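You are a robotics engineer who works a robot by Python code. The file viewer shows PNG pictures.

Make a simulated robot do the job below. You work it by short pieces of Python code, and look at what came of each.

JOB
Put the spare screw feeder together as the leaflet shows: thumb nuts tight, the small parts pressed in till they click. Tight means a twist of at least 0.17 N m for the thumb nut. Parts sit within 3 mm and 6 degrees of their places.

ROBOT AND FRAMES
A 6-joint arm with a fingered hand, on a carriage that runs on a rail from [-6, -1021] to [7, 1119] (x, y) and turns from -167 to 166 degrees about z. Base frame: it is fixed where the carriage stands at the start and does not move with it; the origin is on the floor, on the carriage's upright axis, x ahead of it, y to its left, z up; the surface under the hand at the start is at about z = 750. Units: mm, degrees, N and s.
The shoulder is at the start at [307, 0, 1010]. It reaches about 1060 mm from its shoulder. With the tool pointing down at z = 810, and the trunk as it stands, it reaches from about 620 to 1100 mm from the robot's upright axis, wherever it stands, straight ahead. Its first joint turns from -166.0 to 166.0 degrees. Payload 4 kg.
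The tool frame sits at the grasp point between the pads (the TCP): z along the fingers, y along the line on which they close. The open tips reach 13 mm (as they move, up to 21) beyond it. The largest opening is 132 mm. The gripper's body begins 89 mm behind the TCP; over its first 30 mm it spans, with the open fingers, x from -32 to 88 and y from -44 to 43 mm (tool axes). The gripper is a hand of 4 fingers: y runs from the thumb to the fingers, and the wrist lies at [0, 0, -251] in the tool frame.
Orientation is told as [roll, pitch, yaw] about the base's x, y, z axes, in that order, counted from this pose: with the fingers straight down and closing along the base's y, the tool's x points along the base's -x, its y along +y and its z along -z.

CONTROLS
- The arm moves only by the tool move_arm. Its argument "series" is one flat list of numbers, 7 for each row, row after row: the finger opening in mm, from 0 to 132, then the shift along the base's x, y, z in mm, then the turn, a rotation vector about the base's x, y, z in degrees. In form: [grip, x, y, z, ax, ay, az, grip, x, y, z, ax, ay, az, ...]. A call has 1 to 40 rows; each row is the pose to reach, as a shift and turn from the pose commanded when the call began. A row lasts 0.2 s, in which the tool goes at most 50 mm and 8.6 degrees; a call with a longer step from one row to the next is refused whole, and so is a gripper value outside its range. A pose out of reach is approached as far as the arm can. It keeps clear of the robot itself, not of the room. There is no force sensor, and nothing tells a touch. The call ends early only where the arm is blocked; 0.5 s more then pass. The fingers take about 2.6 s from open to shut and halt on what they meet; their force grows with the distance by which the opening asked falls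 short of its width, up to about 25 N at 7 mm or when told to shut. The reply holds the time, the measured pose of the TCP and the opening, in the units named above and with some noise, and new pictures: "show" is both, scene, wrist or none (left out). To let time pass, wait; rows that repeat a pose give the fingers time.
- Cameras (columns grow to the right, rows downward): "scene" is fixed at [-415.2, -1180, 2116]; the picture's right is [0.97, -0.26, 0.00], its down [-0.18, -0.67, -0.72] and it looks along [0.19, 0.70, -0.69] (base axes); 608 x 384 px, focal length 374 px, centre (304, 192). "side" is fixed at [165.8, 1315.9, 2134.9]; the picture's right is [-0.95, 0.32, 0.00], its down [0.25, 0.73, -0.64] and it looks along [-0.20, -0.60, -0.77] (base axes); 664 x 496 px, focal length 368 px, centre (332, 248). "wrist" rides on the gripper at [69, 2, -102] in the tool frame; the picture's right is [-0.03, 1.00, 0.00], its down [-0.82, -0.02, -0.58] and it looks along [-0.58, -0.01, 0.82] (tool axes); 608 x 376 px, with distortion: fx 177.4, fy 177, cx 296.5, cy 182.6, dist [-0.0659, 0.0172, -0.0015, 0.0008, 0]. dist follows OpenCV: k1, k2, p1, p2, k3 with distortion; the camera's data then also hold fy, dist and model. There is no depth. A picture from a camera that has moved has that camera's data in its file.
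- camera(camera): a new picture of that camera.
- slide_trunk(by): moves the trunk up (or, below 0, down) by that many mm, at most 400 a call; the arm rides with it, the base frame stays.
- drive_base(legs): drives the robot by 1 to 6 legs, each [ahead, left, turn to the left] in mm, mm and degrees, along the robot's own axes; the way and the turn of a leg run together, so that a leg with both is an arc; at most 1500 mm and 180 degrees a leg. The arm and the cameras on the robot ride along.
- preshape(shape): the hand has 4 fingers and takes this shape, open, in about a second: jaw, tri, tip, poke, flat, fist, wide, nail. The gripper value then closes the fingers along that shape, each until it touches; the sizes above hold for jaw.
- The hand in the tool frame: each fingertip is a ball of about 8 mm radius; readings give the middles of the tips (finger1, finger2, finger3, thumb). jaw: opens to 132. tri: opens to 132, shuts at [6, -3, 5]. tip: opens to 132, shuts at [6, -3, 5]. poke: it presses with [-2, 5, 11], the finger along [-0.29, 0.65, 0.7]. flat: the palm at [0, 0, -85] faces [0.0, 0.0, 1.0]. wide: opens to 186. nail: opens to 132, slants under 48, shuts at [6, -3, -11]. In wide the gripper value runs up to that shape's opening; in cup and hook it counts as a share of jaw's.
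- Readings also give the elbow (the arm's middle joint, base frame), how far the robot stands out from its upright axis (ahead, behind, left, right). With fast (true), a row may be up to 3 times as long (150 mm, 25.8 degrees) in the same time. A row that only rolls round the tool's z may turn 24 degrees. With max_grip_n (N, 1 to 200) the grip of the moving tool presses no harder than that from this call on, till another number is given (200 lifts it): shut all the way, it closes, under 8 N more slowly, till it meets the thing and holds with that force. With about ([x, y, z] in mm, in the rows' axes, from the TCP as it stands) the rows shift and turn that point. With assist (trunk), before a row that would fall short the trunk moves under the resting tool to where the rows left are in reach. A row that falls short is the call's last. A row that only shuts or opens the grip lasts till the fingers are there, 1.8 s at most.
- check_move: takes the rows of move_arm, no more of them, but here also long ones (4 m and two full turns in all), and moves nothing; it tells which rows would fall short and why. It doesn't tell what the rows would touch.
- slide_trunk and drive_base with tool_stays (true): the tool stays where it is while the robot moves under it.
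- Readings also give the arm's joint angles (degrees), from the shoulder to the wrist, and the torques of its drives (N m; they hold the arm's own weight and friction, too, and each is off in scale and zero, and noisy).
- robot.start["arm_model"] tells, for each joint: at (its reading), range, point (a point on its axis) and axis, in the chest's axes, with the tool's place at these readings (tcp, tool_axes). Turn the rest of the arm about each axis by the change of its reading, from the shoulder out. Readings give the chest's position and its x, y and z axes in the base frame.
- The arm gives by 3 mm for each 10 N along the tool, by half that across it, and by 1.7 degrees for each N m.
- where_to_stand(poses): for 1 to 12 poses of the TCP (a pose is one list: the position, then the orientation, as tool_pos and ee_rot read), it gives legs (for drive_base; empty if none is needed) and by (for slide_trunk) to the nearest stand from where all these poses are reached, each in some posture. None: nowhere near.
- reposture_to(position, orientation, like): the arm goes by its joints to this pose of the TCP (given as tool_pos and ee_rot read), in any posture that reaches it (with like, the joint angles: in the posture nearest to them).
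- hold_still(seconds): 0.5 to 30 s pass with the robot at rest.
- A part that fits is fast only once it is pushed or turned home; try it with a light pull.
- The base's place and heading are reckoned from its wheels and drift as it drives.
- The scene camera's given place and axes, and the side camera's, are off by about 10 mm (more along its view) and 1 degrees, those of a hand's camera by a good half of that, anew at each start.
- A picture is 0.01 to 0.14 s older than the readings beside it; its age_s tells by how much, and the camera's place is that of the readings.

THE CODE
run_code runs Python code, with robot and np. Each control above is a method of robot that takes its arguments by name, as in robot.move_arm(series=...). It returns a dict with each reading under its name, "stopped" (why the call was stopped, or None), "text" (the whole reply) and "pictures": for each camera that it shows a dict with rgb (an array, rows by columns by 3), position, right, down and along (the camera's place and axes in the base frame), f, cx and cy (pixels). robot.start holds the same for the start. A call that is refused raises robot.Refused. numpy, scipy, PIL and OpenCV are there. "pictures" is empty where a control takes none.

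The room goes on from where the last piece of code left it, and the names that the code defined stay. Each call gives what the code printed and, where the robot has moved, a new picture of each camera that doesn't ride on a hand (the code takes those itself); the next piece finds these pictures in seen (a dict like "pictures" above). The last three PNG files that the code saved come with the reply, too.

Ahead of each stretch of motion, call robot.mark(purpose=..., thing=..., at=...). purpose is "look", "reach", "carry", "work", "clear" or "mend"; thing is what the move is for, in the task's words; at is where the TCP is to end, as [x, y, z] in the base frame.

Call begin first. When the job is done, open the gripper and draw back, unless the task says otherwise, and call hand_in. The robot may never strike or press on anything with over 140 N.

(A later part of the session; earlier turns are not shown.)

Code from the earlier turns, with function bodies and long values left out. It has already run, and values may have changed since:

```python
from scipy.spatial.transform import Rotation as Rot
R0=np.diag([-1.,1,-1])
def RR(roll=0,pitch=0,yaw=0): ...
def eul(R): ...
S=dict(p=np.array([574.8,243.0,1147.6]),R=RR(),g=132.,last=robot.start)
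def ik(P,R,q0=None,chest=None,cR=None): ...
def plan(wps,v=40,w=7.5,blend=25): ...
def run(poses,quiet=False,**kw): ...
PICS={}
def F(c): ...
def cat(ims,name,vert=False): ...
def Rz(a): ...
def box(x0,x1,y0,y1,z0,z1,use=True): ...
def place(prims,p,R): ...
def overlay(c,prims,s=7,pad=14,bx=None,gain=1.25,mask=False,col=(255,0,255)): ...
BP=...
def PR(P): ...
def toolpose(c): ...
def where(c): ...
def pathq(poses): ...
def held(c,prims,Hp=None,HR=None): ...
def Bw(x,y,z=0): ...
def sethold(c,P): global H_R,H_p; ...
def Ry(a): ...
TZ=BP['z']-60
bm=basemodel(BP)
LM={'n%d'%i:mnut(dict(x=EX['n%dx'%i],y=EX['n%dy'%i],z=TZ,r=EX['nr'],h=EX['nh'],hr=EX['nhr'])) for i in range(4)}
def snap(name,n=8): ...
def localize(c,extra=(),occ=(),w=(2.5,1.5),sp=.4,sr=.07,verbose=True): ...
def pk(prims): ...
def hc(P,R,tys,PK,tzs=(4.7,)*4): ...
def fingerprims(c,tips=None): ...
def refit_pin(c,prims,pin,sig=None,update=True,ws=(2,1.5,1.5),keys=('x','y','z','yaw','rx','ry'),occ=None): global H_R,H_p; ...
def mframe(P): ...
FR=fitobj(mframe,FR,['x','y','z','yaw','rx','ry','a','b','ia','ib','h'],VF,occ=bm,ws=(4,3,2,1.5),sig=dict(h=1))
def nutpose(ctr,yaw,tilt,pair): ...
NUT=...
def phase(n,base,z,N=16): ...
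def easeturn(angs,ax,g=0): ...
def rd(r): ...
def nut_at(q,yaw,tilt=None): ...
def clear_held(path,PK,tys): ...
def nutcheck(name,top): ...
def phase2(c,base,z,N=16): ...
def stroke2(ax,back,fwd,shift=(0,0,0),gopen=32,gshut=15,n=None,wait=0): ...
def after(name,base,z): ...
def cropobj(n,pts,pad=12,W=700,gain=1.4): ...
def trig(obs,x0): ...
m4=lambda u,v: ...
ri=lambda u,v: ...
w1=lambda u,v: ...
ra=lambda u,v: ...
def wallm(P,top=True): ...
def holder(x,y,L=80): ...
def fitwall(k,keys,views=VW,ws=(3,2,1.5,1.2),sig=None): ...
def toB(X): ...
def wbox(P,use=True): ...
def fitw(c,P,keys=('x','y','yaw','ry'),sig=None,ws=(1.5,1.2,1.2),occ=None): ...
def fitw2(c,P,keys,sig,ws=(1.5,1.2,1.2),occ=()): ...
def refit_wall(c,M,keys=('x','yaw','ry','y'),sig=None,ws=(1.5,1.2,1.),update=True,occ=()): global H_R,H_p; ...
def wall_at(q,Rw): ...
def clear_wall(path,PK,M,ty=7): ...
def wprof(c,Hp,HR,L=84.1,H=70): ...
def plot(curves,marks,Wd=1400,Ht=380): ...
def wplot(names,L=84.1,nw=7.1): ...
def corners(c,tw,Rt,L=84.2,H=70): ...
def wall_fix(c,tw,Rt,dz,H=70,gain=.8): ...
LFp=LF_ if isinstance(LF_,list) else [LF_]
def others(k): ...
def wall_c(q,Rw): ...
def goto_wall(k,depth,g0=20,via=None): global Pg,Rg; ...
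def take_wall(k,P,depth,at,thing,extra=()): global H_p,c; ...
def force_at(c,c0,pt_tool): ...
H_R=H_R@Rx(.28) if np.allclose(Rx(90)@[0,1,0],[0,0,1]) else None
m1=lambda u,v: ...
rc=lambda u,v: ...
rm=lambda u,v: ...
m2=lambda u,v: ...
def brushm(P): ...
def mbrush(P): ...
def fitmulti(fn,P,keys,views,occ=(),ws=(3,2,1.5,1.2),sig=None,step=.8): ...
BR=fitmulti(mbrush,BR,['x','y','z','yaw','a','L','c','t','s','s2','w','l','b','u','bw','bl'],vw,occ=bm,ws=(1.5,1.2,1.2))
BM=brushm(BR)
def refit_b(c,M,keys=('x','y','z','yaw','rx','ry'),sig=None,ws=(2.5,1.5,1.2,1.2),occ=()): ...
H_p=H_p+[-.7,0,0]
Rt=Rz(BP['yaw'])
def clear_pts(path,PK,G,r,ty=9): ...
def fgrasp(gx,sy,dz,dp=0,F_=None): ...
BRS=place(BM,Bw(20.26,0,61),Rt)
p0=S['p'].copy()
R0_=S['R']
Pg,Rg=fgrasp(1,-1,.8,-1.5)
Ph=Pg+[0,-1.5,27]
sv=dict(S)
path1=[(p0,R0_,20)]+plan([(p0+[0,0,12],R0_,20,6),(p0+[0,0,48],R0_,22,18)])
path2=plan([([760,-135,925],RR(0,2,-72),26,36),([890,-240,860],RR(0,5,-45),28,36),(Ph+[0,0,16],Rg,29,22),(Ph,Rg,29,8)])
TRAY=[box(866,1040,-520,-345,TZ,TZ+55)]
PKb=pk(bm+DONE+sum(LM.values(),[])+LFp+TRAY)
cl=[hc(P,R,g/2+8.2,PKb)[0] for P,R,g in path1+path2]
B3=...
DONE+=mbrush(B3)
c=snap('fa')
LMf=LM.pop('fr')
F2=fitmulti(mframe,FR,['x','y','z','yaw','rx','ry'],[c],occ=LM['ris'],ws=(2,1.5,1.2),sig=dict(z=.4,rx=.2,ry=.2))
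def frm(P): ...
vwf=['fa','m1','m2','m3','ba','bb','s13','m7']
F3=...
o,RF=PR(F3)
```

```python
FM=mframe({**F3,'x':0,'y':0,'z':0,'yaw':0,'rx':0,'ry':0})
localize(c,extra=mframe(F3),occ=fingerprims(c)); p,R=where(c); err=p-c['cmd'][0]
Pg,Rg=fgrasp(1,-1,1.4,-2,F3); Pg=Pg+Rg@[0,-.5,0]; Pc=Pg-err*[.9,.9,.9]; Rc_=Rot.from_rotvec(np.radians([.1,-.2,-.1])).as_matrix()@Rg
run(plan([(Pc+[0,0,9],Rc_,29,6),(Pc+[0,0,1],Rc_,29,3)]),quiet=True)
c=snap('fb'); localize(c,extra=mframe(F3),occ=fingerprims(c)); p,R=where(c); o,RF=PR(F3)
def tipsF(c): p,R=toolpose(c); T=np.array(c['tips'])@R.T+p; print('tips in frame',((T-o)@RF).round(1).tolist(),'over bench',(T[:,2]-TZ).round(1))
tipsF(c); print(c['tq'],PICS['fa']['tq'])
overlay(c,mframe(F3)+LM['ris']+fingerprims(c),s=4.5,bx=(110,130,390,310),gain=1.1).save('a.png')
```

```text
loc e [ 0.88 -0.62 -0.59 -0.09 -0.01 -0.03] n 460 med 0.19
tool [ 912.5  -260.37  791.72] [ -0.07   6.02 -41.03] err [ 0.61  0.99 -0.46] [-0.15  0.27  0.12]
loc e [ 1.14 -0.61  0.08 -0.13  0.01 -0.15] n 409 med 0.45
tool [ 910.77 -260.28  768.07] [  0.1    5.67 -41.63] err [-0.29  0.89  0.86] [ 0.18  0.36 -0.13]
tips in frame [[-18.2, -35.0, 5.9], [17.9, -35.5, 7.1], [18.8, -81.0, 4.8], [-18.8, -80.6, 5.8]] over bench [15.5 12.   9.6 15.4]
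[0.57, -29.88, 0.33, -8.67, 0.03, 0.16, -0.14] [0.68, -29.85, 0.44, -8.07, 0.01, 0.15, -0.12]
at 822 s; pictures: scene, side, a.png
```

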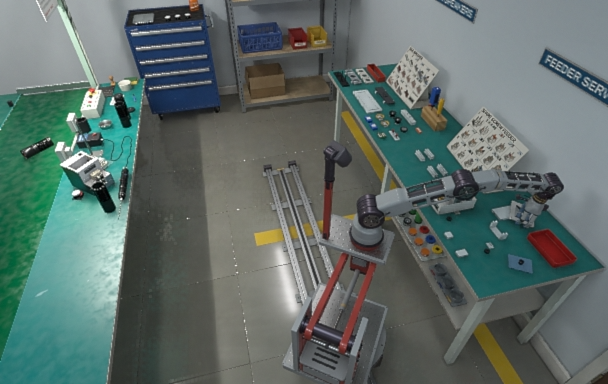

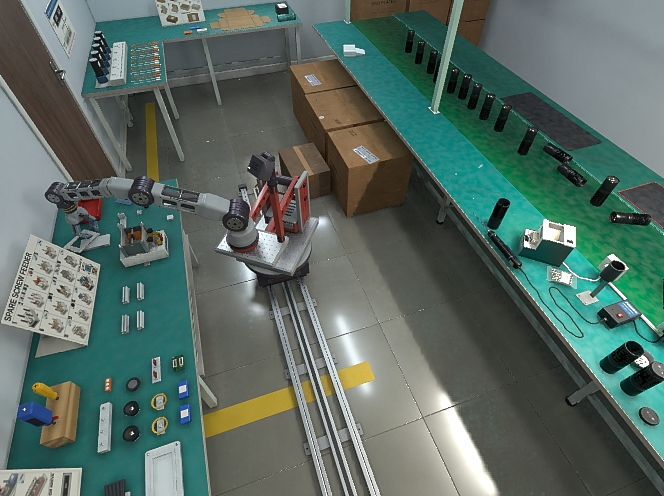

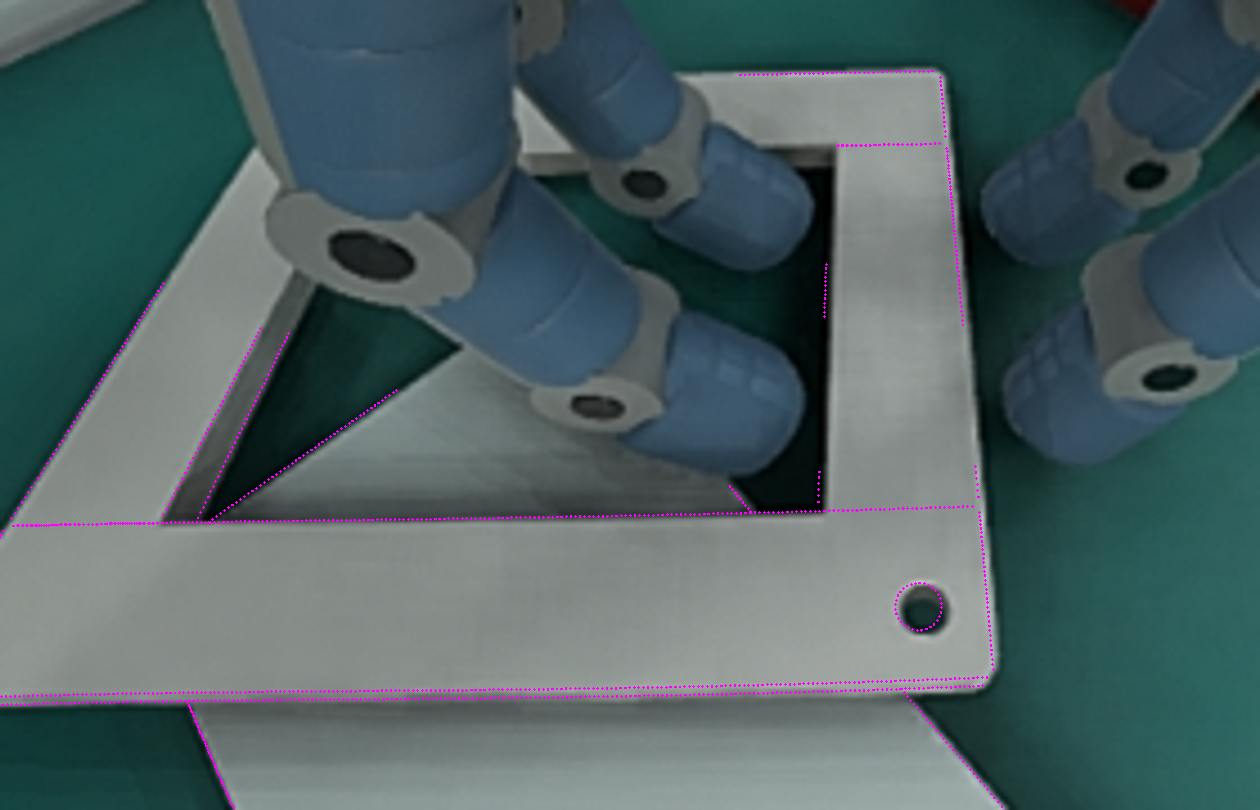

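```python
localize(c,extra=mframe(F3),occ=fingerprims(c),w=(3,2,1.5,1.2),sp=1.2,sr=.15); p,R=where(c); tipsF(c); print(((p+R@[0,0,4.7]-o)@RF).round(2))
overlay(c,mframe(F3)+LM['ris']+fingerprims(c),s=4.5,bx=(110,130,390,310),gain=1.1).save('a.png')
```

```text
loc e [ 2.04 -0.28 -0.34 -0.22  0.08  0.01] n 483 med 0.17
tool [ 911.68 -260.01  767.68] [ -0.02   5.65 -41.48] err [0.62 1.16 0.46] [0.08 0.42 0.04]
tips in frame [[-17.8, -34.2, 5.5], [18.4, -34.7, 6.7], [19.4, -80.2, 4.6], [-18.2, -79.8, 5.5]] over bench [15.  11.6  9.3 15.1]
[  0.61 -56.55   6.  ]
at 822 s; pictures: a.png
```

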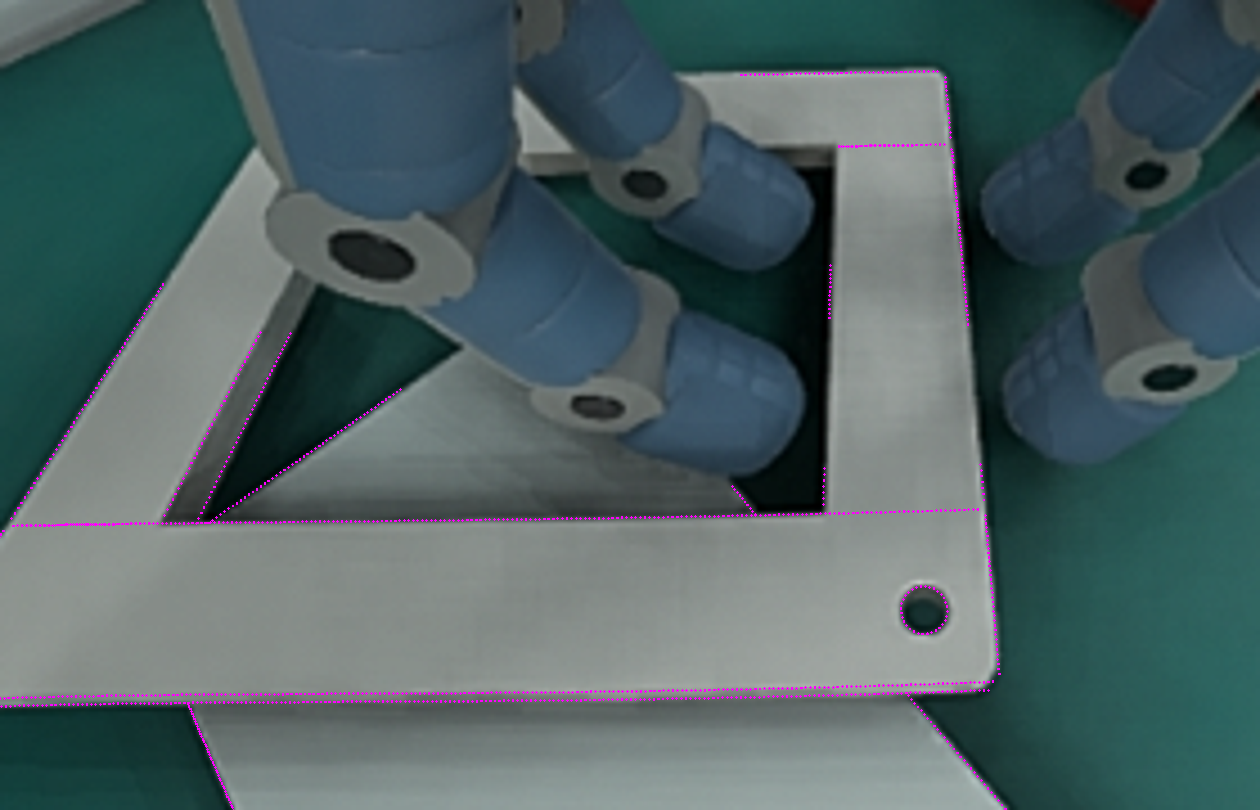

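```python
Pn=S['p']+[0,0,-2.4]
run([(S['p']+[0,0,-1.3],S['R'],29),(Pn,S['R'],29),(Pn,S['R'],29)],quiet=True)
c=snap('fc'); localize(c,extra=mframe(F3),occ=fingerprims(c),w=(3,2,1.5,1.2),sp=1.2,sr=.15); p,R=where(c); tipsF(c); z_=((p+R@[0,0,4.7]-o)@RF); print(z_.round(2),c['tq'])
if z_[2]<4.6:
    sethold(c,F3); Hf=(H_p.copy(),H_R.copy())
    run([(Pn,S['R'],10),(Pn,S['R'],10)],max_grip_n=22)
    c=snap('fd'); localize(c,occ=fingerprims(c)+mframe(F3),sp=1.2,sr=.1); p,R=where(c); tipsF(c); print(c['tips'],c['tq'])
overlay(c,held(c,FM)+LM['ris']+fingerprims(c),s=4.5,bx=(110,130,390,310),gain=1.1).save('a.png')
```

```text
loc e [ 2.44 -0.08  0.3  -0.22  0.17  0.03] n 503 med 0.17
tool [ 912.49 -260.42  766.21] [ -0.1    5.19 -41.58] err [1.43 0.75 1.4 ] [-0.28  0.13 -0.05]
tips in frame [[-16.6, -34.0, 4.0], [19.5, -34.5, 5.5], [20.4, -78.5, 5.3], [-17.2, -79.6, 4.1]] over bench [13.4 10.2  9.9 13.5]
[  1.71 -56.33   4.66] [0.72, -25.88, 0.46, -7.22, -0.08, -0.12, -0.1]
at 823 s; pictures: scene, side, a.png
```

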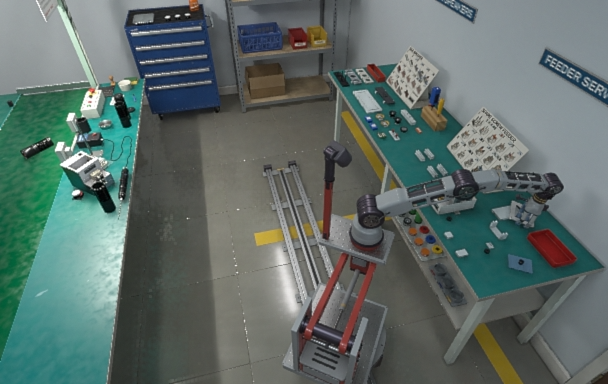

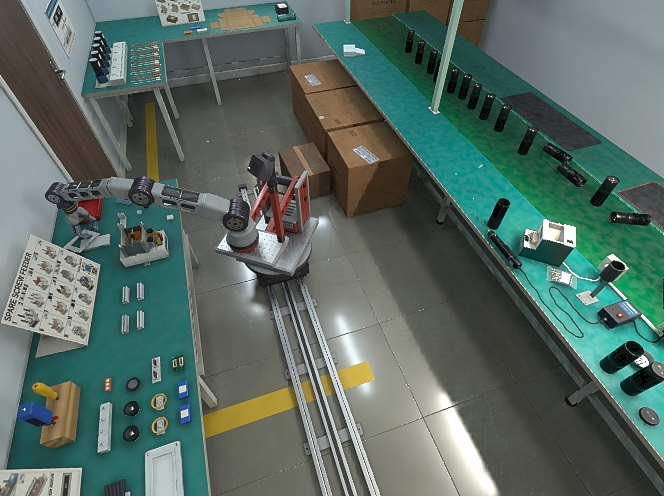

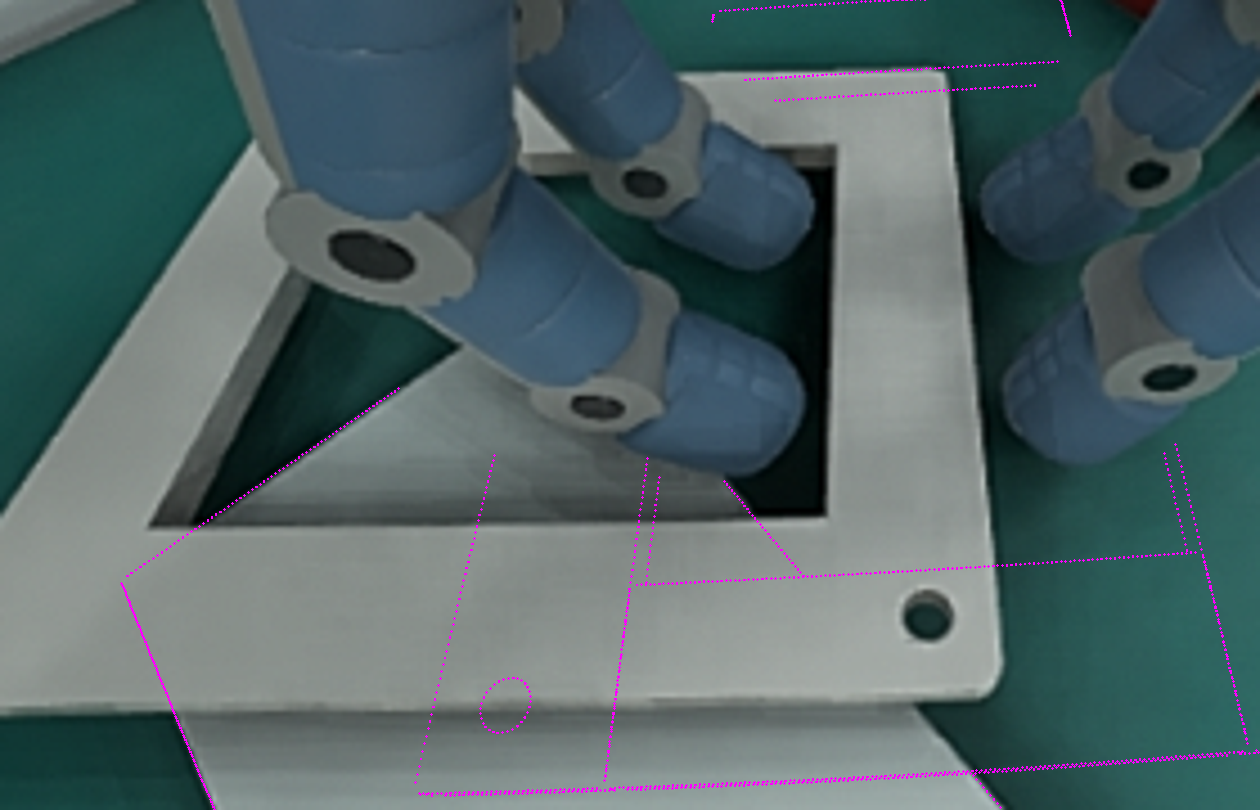

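```python
Pn=S['p']+RF@[-2,0,0]+[0,0,.2]
run([(S['p'],S['R'],25),(Pn,S['R'],25),(Pn,S['R'],8),(Pn,S['R'],8)],max_grip_n=22)
c=snap('fd'); localize(c,occ=fingerprims(c)+mframe(F3),sp=1.5,sr=.15); p,R=where(c); tipsF(c); print(c['tips'],c['tq'])
F4=fitmulti(mframe,F3,['x','y','z','yaw','rx','ry'],[c],occ=LM['ris'],ws=(3,2,1.5,1.2),sig=dict(z=.5,rx=.5,ry=.5)); sethold(c,F4)
overlay(c,held(c,FM)+LM['ris']+fingerprims(c),s=4.5,bx=(110,130,390,310),gain=1.1).save('a.png')
```

```text
t 824.6 pos [909.9, -257.9, 763.4] rot [0.1, 5.4, -41.5] grip 22.1 | cmd [ 909.57 -259.86  765.27] [  0.2    5.28 -41.5 ] | q [67.9, 59.5, 0.0, 36.2, 2.4, 89.1, -64.2] stopped: None
loc e [ 1.03  0.04  1.09 -0.01 -0.01 -0.01] n 104 med 0.24
tool [ 910.68 -257.69  764.64] [  0.11   5.38 -41.52] err [ 1.11  2.16 -0.63] [-0.    0.13 -0.02]
tips in frame [[-18.6, -40.8, 3.8], [16.6, -41.0, 5.0], [16.8, -71.5, 4.4], [-19.7, -71.6, 2.9]] over bench [13.4 10.1  9.5 12.7]
[[17.3, 14.6, 3.0], [-17.9, 14.5, 3.0], [-18.1, -16.0, 3.6], [18.4, -16.2, 3.8]] [0.01, -29.39, 0.47, -7.77, 0.26, 0.13, -0.1]
x=946.80(0.02) y=-215.04(0.03) z=757.56(0.04) yaw=-42.17(0.03) rx=0.22(0.06) ry=7.51(0.05) | n 729 med 0.09
hold [ 0.56 55.87  7.27] [-0.16  2.13  0.65]
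at 825 s; pictures: scene, side, a.png
```

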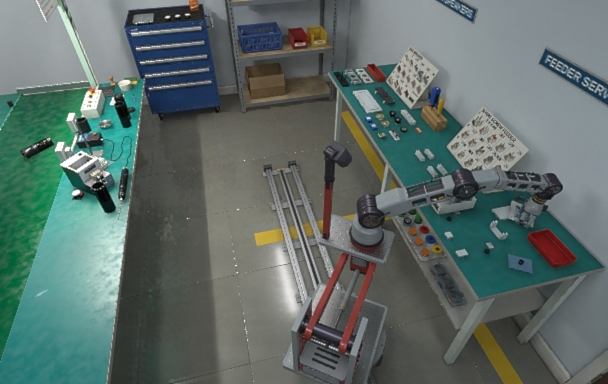

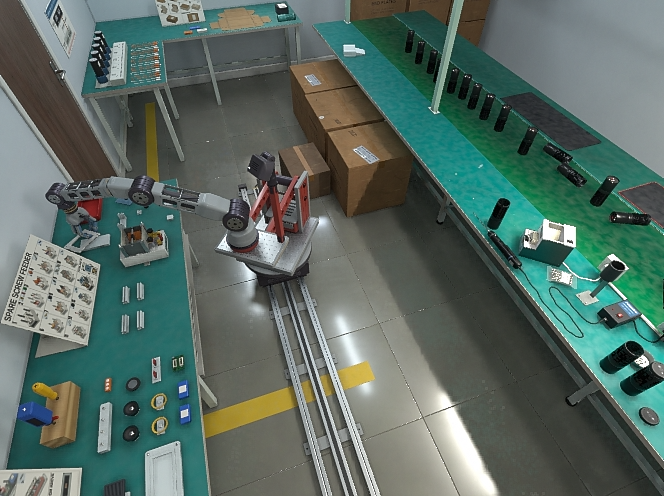

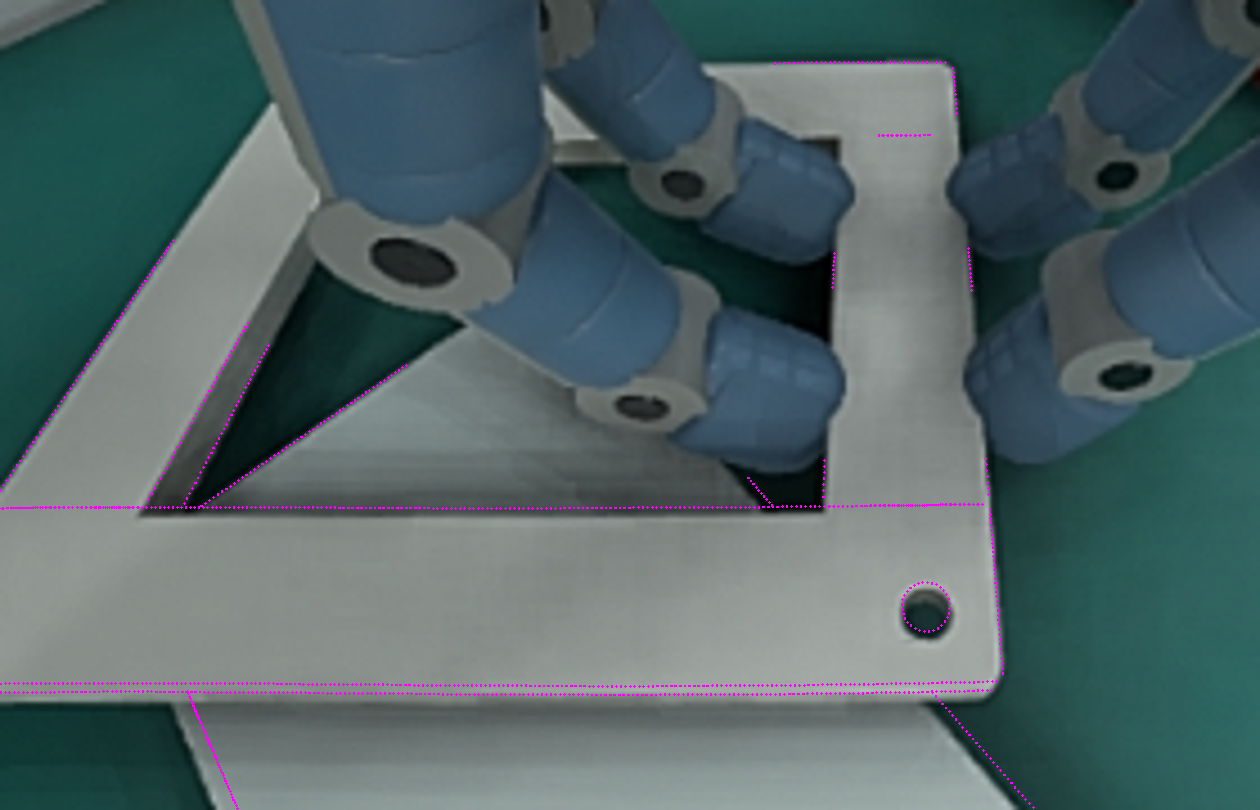

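```python
robot.mark(purpose='carry',thing='top frame',at=[float(x) for x in Bw(20.3,-55.9,77.5)])
run(plan([(S['p']+[0,0,8],None,8,2.7),(S['p']+[0,0,26],None,8,6)]),quiet=True)
c=snap('fe'); p,R=where(c); print(c['tips'],c['tq'])
def refit_f(c,sig=None,ws=(4,3,2,1.5,1.2),keys=('x','y','z','yaw','rx','ry'),occ=(),update=True):
    """held frame, turning about the grip"""
    return refit_pin(c,FM,[0,0,4.5],sig=sig or dict(x=1,y=1,z=1,yaw=2,rx=4,ry=3),ws=ws,keys=keys,occ=list(occ),update=update)
refit_f(c); print(H_p,eul(H_R@np.diag([-1,1,-1])@R0))
overlay(c,held(c,FM)+fingerprims(c),s=4.5,bx=(100,130,390,310),gain=1.1).save('a.png')
```

```text
tool [ 908.47 -258.67  790.4 ] [  0.07   5.48 -41.48] err [-1.1   1.18 -0.87] [0.03 0.24 0.03]
[[17.3, 14.6, 3.0], [-17.9, 14.5, 3.0], [-18.1, -16.0, 3.6], [18.4, -16.2, 3.8]] [0.6, -30.51, 0.37, -9.25, 0.13, 0.29, -0.11]
x=-0.97(0.03) y=0.16(0.03) z=0.43(0.12) yaw=0.15(0.02) rx=-1.45(0.06) ry=0.08(0.06) | n 1003 med 0.16
[ 1.72 55.95  8.21] [1.28 2.2  0.5 ]
at 826 s; pictures: scene, side, a.png
```

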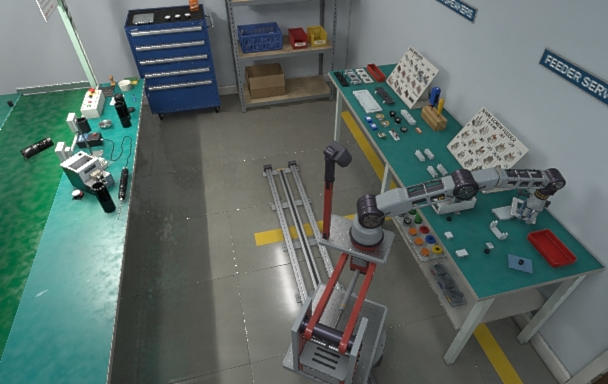

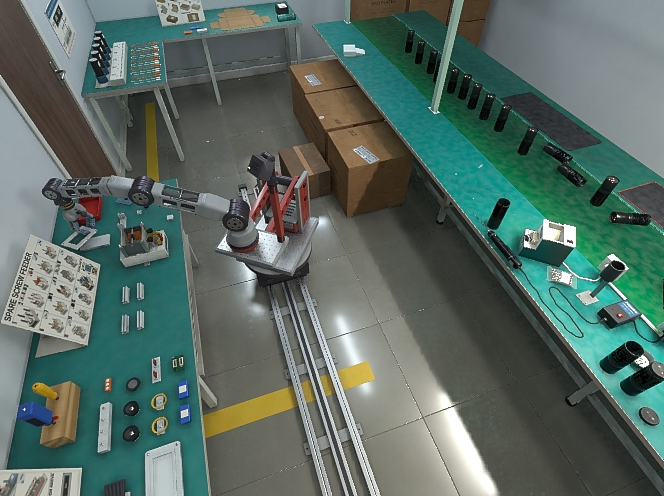

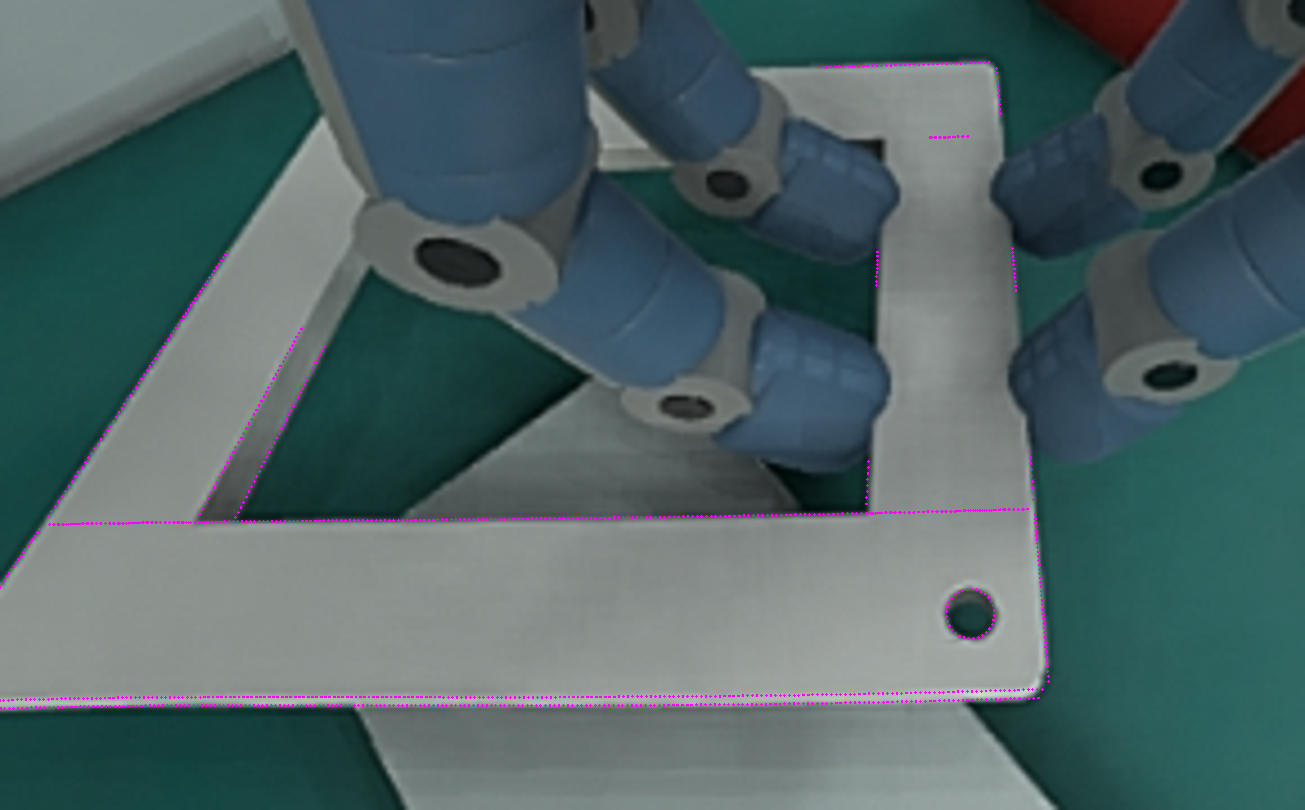

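```python
tf=Bw(20.25,0,70.04); Rt=Rz(BP['yaw']); E=np.array([.3,1.5,-.3]); ER=Rot.from_rotvec(np.radians([.12,-.35,.2])).as_matrix()
GF=np.array([[x,y,2.8] for x in np.linspace(-53.5,53.5,12) for y in np.linspace(-64,64,14) if abs(x)>37 or abs(y)>47])
a=wall_at([925,-205,850],Rz(-36)@Ry(5)); b=wall_at([810,-135,935],Rz(-17)@Ry(2)); c_=wall_c(tf+[25,-14,56],Rz(-3)); d_=wall_c(tf+[0,0,38],Rt); e_=wall_c(tf+[0,0,19.5],Rt)
path=plan([(a[0],a[1],8,20),(b[0],b[1],8,28),(c_[0],c_[1],8,26),(d_[0],d_[1],8,13),(e_[0],e_[1],8,5)])
PKb=pk(bm+DONE+LFp+sum(LM.values(),[])); cl=clear_pts(path,PKb,GF,2.8,15); print(cl); print(pathq(path)[::4]); assert min(min(x) for x in cl)>2.
run(path)
FS=[Bw(-27.31,-57.69,0),Bw(67.83,57.69,0)]
def holes(c):
    p,R=toolpose(c); op,oR=p+R@H_p,R@H_R; out=[op+oR@[s*F3['hx'],s*F3['hy'],0]-(q+[0,0,85.6]) for s,q in zip((-1,1),FS)]
    print('holes rel stud tops (FR, RL)',np.round(out,2).tolist(),'rot',np.degrees(Rot.from_matrix(oR@Rt.T).as_rotvec()).round(2)); return np.array(out)
c=snap('ff'); localize(c,occ=fingerprims(c)+held(c,FM)); where(c); refit_f(c,ws=(2,1.5,1.2)); holes(c)
overlay(c,held(c,FM)+bm+DONE+fingerprims(c),s=4.5,bx=(100,130,390,330),gain=1.1).save('a.png')
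```

```text
[(40.2, 44.2), (58.1, 60.5), (76.5, 74.0), (93.4, 68.9), (108.5, 72.8), (124.6, 76.0), (122.8, 75.1), (106.8, 74.5), (92.2, 66.1), (73.1, 57.3), (58.9, 55.5), (52.4, 49.6), (51.5, 44.4), (49.0, 39.7), (42.0, 31.5), (34.7, 24.2), (30.4, 18.8), (26.0, 13.9), (21.4, 9.0), (16.8, 4.2)]
[[ 67.99  57.18  33.75   2.38  93.01 -65.81   0.  ]
 [ 66.78  43.64  48.92   1.86  88.89 -74.51   0.  ]
 [ 63.89  27.01  68.6    1.29  83.94 -85.96   0.  ]
 [ 59.55  12.54  89.87   1.58  75.44 -93.16   0.  ]
 [ 57.22   7.48  99.78   1.71  70.32 -95.79   0.  ]]
t 830.7 pos [667.6, -100.3, 907.7] rot [1.2, -2.2, 0.3] grip 22.1 | cmd [ 667.63 -102.14  906.75] [ 1.38 -2.57  0.35] | q [56.7, 8.3, 0.0, 101.2, 1.4, 68.5, -95.2] stopped: None
loc e [ 0.76 -0.28 -0.41 -0.01 -0.07 -0.04] n 836 med 0.26
tool [ 668.31 -100.81  906.83] [ 1.16 -2.29  0.28] err [0.68 1.33 0.08] [-0.23  0.28 -0.08]
x=-0.00(0.03) y=0.11(0.03) z=0.27(0.09) yaw=0.02(0.02) rx=-0.38(0.05) ry=-0.02(0.06) | n 890 med 0.1
holes rel stud tops (FR, RL) [[0.29, -0.65, 4.53], [0.2, 0.46, 3.7]] rot [-0.48 -0.09  0.14]
at 831 s; pictures: scene, side, a.png
```

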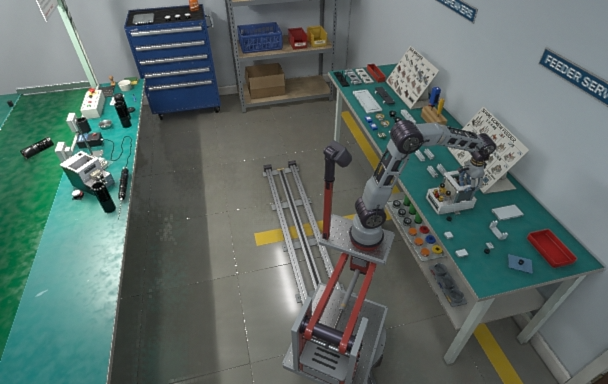

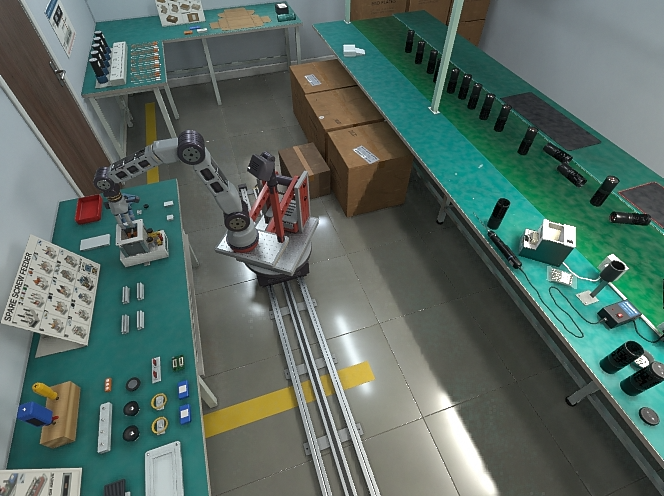

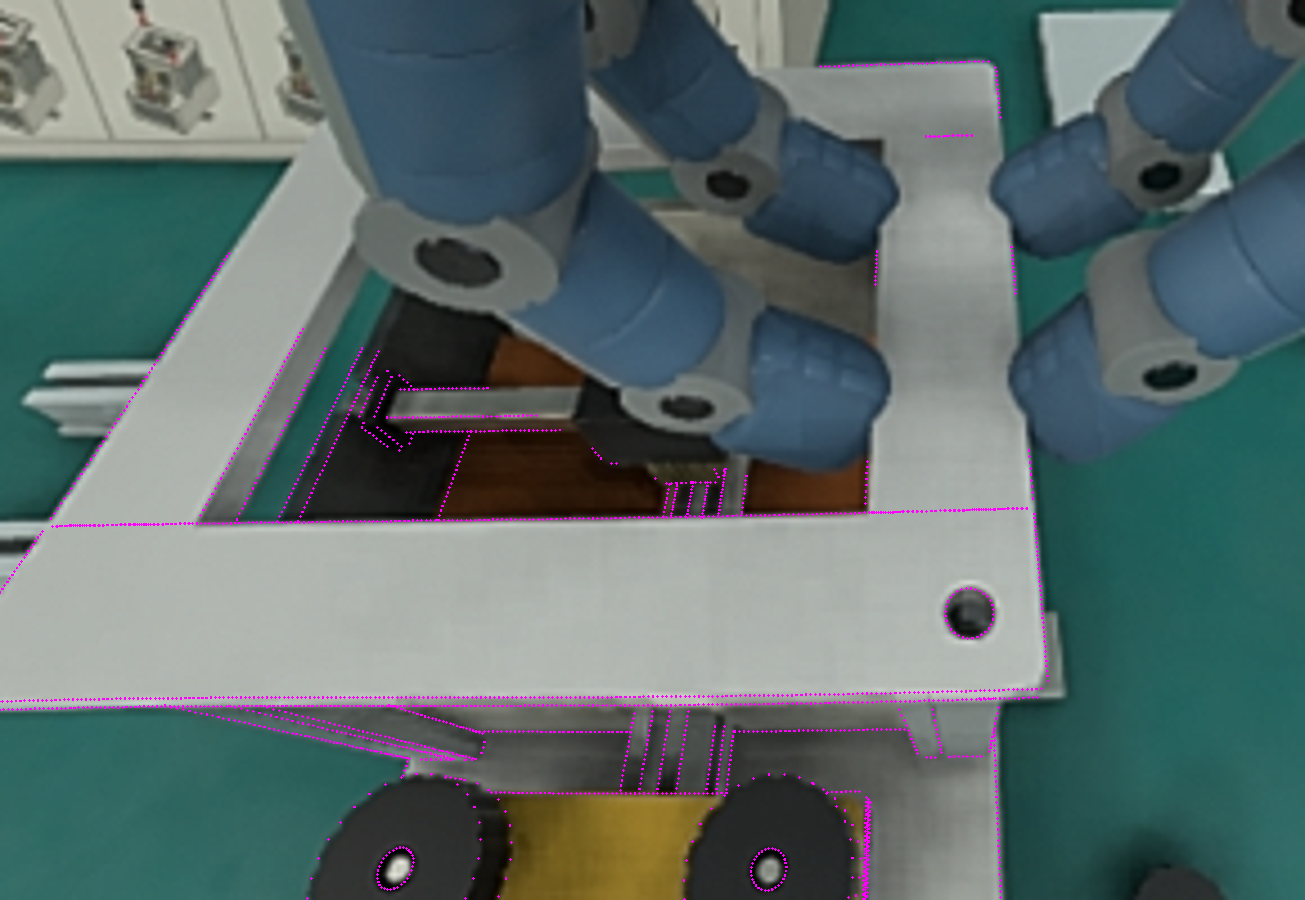

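```python
c0=c; Pn=S['p']+[-.15,.1,0]
run([(Pn+[0,0,-1.0*k],S['R'],8) for k in range(1,9)],quiet=True)
c=snap('fg'); localize(c,occ=fingerprims(c)+held(c,FM)); where(c); refit_f(c,ws=(3,2,1.5,1.2)); holes(c); print(c['tq'],force_at(c,c0,np.array([0,50,5.])),c['tips'])
overlay(c,held(c,FM)+bm+DONE+fingerprims(c),s=4.5,bx=(100,130,390,330),gain=1.1).save('a.png')
```

```text
loc e [ 0.96  0.35  0.29  0.02 -0.09 -0.03] n 808 med 0.29
tool [ 666.91 -101.49  898.13] [ 1.24 -2.27  0.27] err [-0.57  0.56 -0.62] [-0.15  0.29 -0.09]
x=0.07(0.03) y=0.00(0.03) z=-0.11(0.10) yaw=-0.20(0.02) rx=0.19(0.06) ry=0.01(0.06) | n 888 med 0.14
holes rel stud tops (FR, RL) [[-1.05, -1.12, -4.27], [-0.71, -0.36, -4.59]] rot [-0.21 -0.07 -0.07]
[1.34, -13.48, 0.2, -8.99, -0.22, 0.09, -0.12] (array([0.6, 1.2, 0.2]), array([ 0.1 ,  0.34, -0.38,  0.04, -0.04, -0.03])) [[17.3, 14.6, 3.0], [-17.9, 14.5, 3.0], [-18.1, -16.0, 3.6], [17.9, -15.7, 4.6]]
at 833 s; pictures: scene, side, a.png
```

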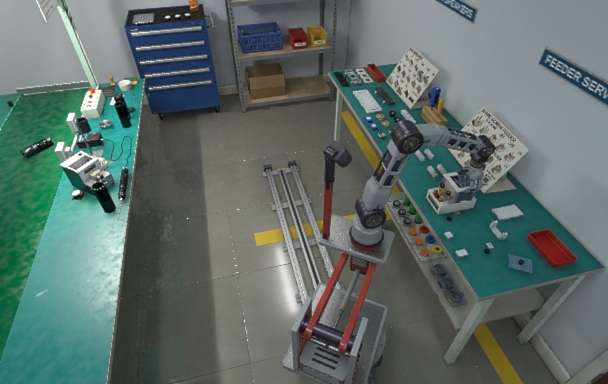

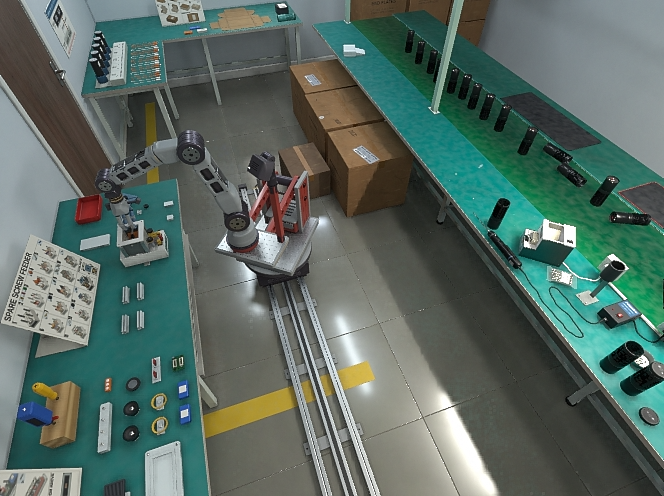

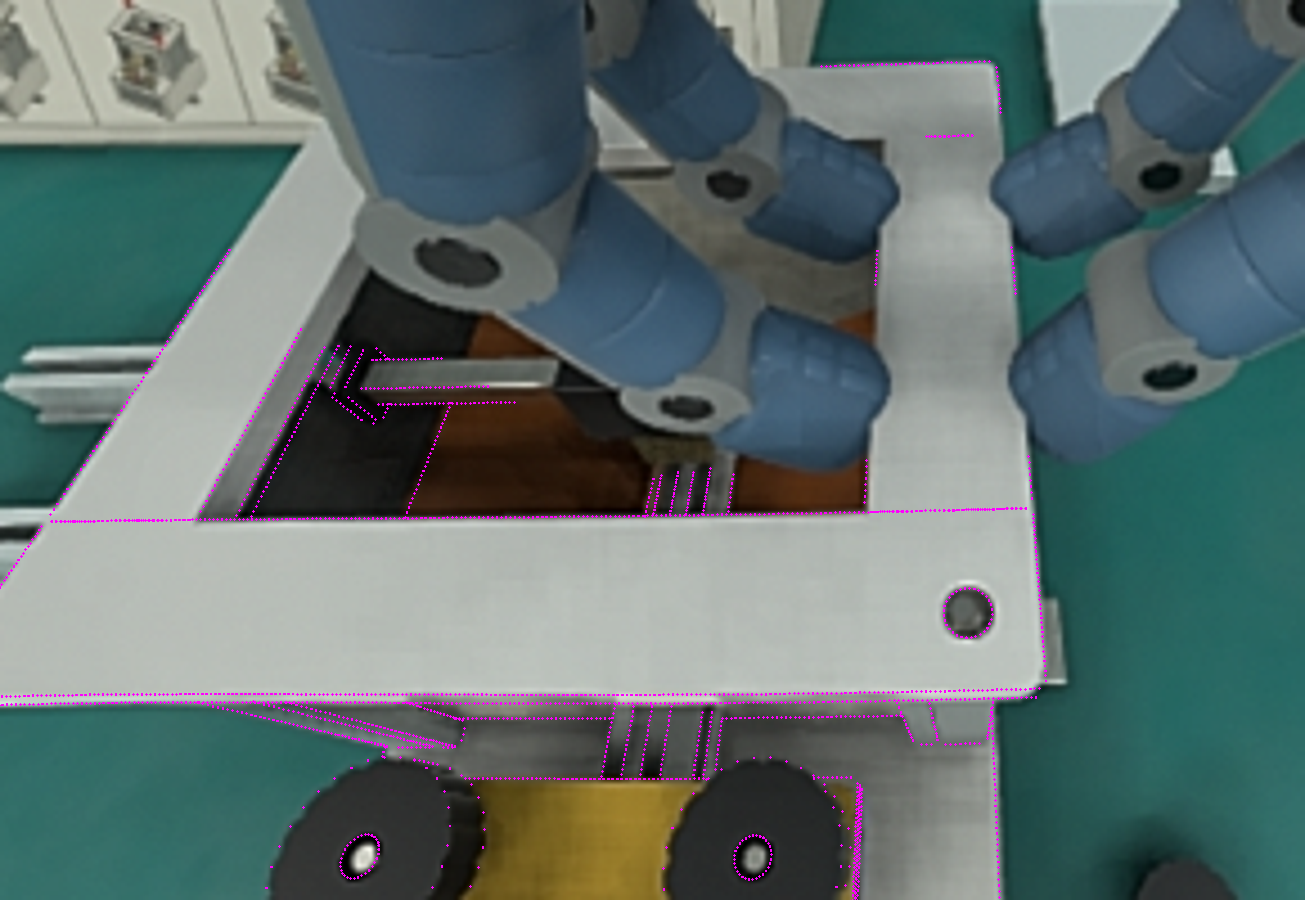

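```python
Pn=S['p']+[.35,.45,0]
run([(Pn+[0,0,-1.2*k],S['R'],8) for k in range(1,11)],quiet=True)
c=snap('fh'); localize(c,occ=fingerprims(c)+held(c,FM)); where(c); refit_f(c,ws=(3,2,1.5,1.2)); h=holes(c); print(c['tq'],force_at(c,c0,np.array([0,30,5.])),c['tips'])
overlay(c,held(c,FM)+bm+DONE+fingerprims(c),s=4.5,bx=(100,130,390,330),gain=1.1).save('a.png')
```

```text
loc e [ 0.56  0.15 -0.24 -0.02 -0.05  0.04] n 801 med 0.25
tool [ 668.26 -100.45  886.86] [ 1.13 -2.25  0.31] err [0.43 1.14 0.12] [-0.25  0.31 -0.05]
x=-0.03(0.03) y=-0.07(0.03) z=0.17(0.10) yaw=0.23(0.02) rx=0.18(0.06) ry=-0.34(0.06) | n 865 med 0.12
holes rel stud tops (FR, RL) [[0.29, -0.38, -15.64], [0.1, 0.81, -15.27]] rot [-0.14 -0.39  0.19]
[0.95, -13.48, 0.3, -7.82, 0.1, 0.02, -0.13] (array([ 0.5, -0. ,  1.3]), array([ 0.29, -0.2 ,  0.38,  0.09, -0.12, -0.05])) [[17.3, 14.6, 3.0], [-17.9, 14.5, 3.0], [-18.1, -16.0, 3.6], [17.3, -15.3, 4.2]]
at 835 s; pictures: scene, side, a.png
```

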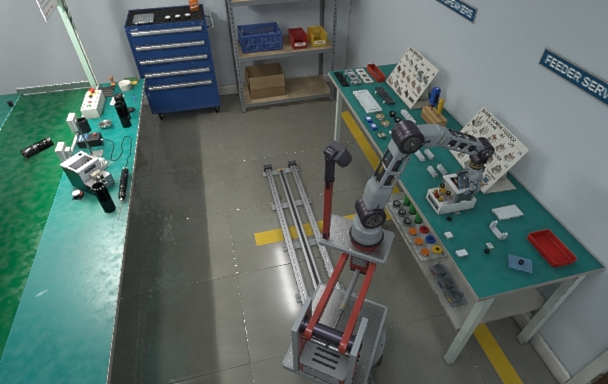

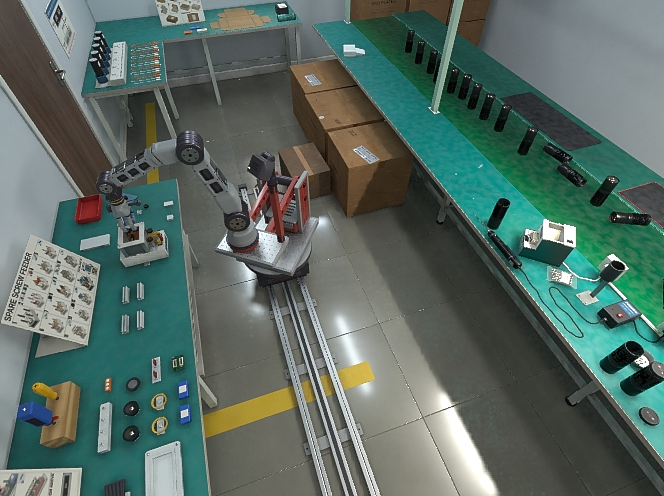

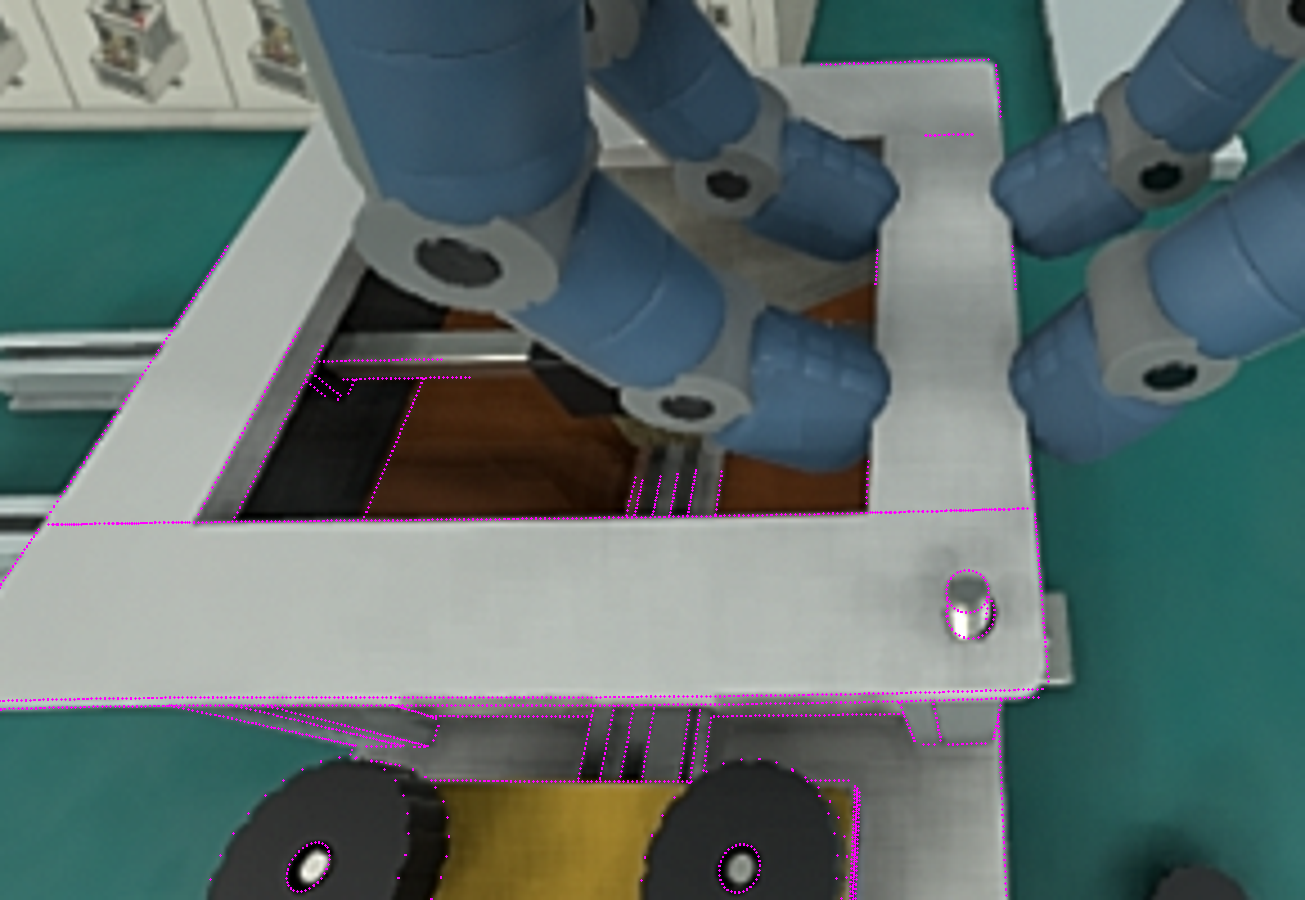

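```python
p,R=toolpose(c); FRD=place(FM,Bw(20.25,0,70.04),Rt); DONE+=FRD
n0=np.array([NUT['n0']['x'],NUT['n0']['y'],TZ]); n3=np.array([NUT['n3']['x'],NUT['n3']['y'],TZ])
POCK=[box(662,698,-363,-327,TZ,TZ+14)]
PK0=pk(bm+DONE+sum([v for k,v in LM.items() if k!='n0'],[]))
for yaw in(30,45,55,65,75):
    print(yaw,[(hc(*nutpose(n0+[0,0,10+h],yaw,4,'B'),25,PK0)[0]) for h in(0,20,40,60,90,120)],ik(*nutpose(n0+[0,0,10],yaw,4,'B'))[0])
TF=Bw(-27.31,-57.69,75.6); TR=Bw(67.83,57.69,75.6); PKs=pk(bm[:9]+bm[10:14]+bm[15:]+DONE+LFp)
for T in(TF,TR):
    rows=[nutpose(T+[0,0,11],y,4,'B')+(32,) for y in range(80,-270,-25)]
    print([hc(P,R,24.5,PKs)[0] for P,R,g in rows]); print(pathq(rows))
```

```text
30 [-7.2, -2.9, 4.2, 17.0, 34.9, 38.9] [  64.67    7.6     0.    125.68   -3.53   49.73 -129.96]
45 [-0.4, 3.5, 9.0, 20.7, 41.2, 45.5] [  64.67    7.61    0.    125.68   -4.46   48.96 -144.32]
55 [5.8, 9.2, 13.8, 24.1, 43.1, 49.5] [  64.68    7.61    0.    125.67   -4.94   48.37 -153.98]
65 [13.5, 16.3, 19.9, 28.1, 45.5, 45.5] [  64.68    7.61    0.    125.67   -5.28   47.72 -163.74]
75 [17.7, 23.9, 26.6, 32.4, 41.5, 41.2] [  64.68    7.62    0.    125.66   -5.46   47.04 -173.59]
[3.5, 4.5, 4.1, 3.5, 3.5, 4.4, 3.5, 3.5, 3.9, 4.7, 3.5, 3.5, 3.9, 3.5]
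[[  56.82    3.05  108.11   -4.25   69.28 -172.95    0.  ]
 [  56.82    3.04  108.12   -3.64   70.91 -148.21    0.  ]
 [  56.82    3.03  108.13   -2.37   72.15 -123.67    0.  ]
 [  56.81    3.03  108.13   -0.68   72.79  -99.23    0.  ]
 [  56.8     3.03  108.13    1.13   72.7   -74.82    0.  ]
 [  56.79    3.03  108.13    2.74   71.9   -50.36    0.  ]
 [  56.78    3.04  108.12    3.87   70.54  -25.77    0.  ]
 [  56.78    3.04  108.11    4.29   68.86   -0.98    0.  ]
 [  56.78    3.05  108.1     3.92   67.16   24.1     0.  ]
 [  56.79    3.06  108.09    2.79   65.78   49.49    0.  ]
 [  56.79    3.06  108.09    1.1    64.97   75.13    0.  ]
 [  56.8     3.07  108.09   -0.8    64.91  100.87    0.  ]
 [  56.81    3.06  108.09   -2.55   65.61  126.53    0.  ]
 [  56.82    3.06  108.1    -3.78   66.92  151.96    0.  ]]
[3.5, 4.5, 4.1, 3.5, 3.5, 4.4, 3.5, 3.5, 3.9, 4.8, 3.5, 3.5, 3.9, 3.5]
[[  43.47   16.29   90.9    -3.93   74.14 -160.      0.  ]
 [  43.47   16.28   90.91   -2.97   75.6  -135.31    0.  ]
 [  43.47   16.27   90.92   -1.48   76.54 -110.72    0.  ]
 [  43.46   16.27   90.92    0.28   76.79  -86.18    0.  ]
 [  43.45   16.27   90.92    1.99   76.31  -61.63    0.  ]
 [  43.44   16.28   90.91    3.35   75.19  -37.01    0.  ]
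 [  43.44   16.29   90.9     4.1    73.62  -12.27    0.  ]
 [  43.44   16.29   90.89    4.09   71.89   12.67    0.  ]
 [  43.44   16.3    90.88    3.31   70.33   37.86    0.  ]
 [  43.45   16.31   90.87    1.88   69.24   63.29    0.  ]
 [  43.46   16.31   90.86    0.09   68.82   88.87    0.  ]
 [  43.46   16.31   90.86   -1.73   69.17  114.45    0.  ]
 [  43.47   16.31   90.87   -3.2    70.21  139.9     0.  ]
 [  43.47   16.3    90.88   -4.04   71.75  165.11    0.  ]]
at 835 s; pictures: none, as the robot has not moved
```

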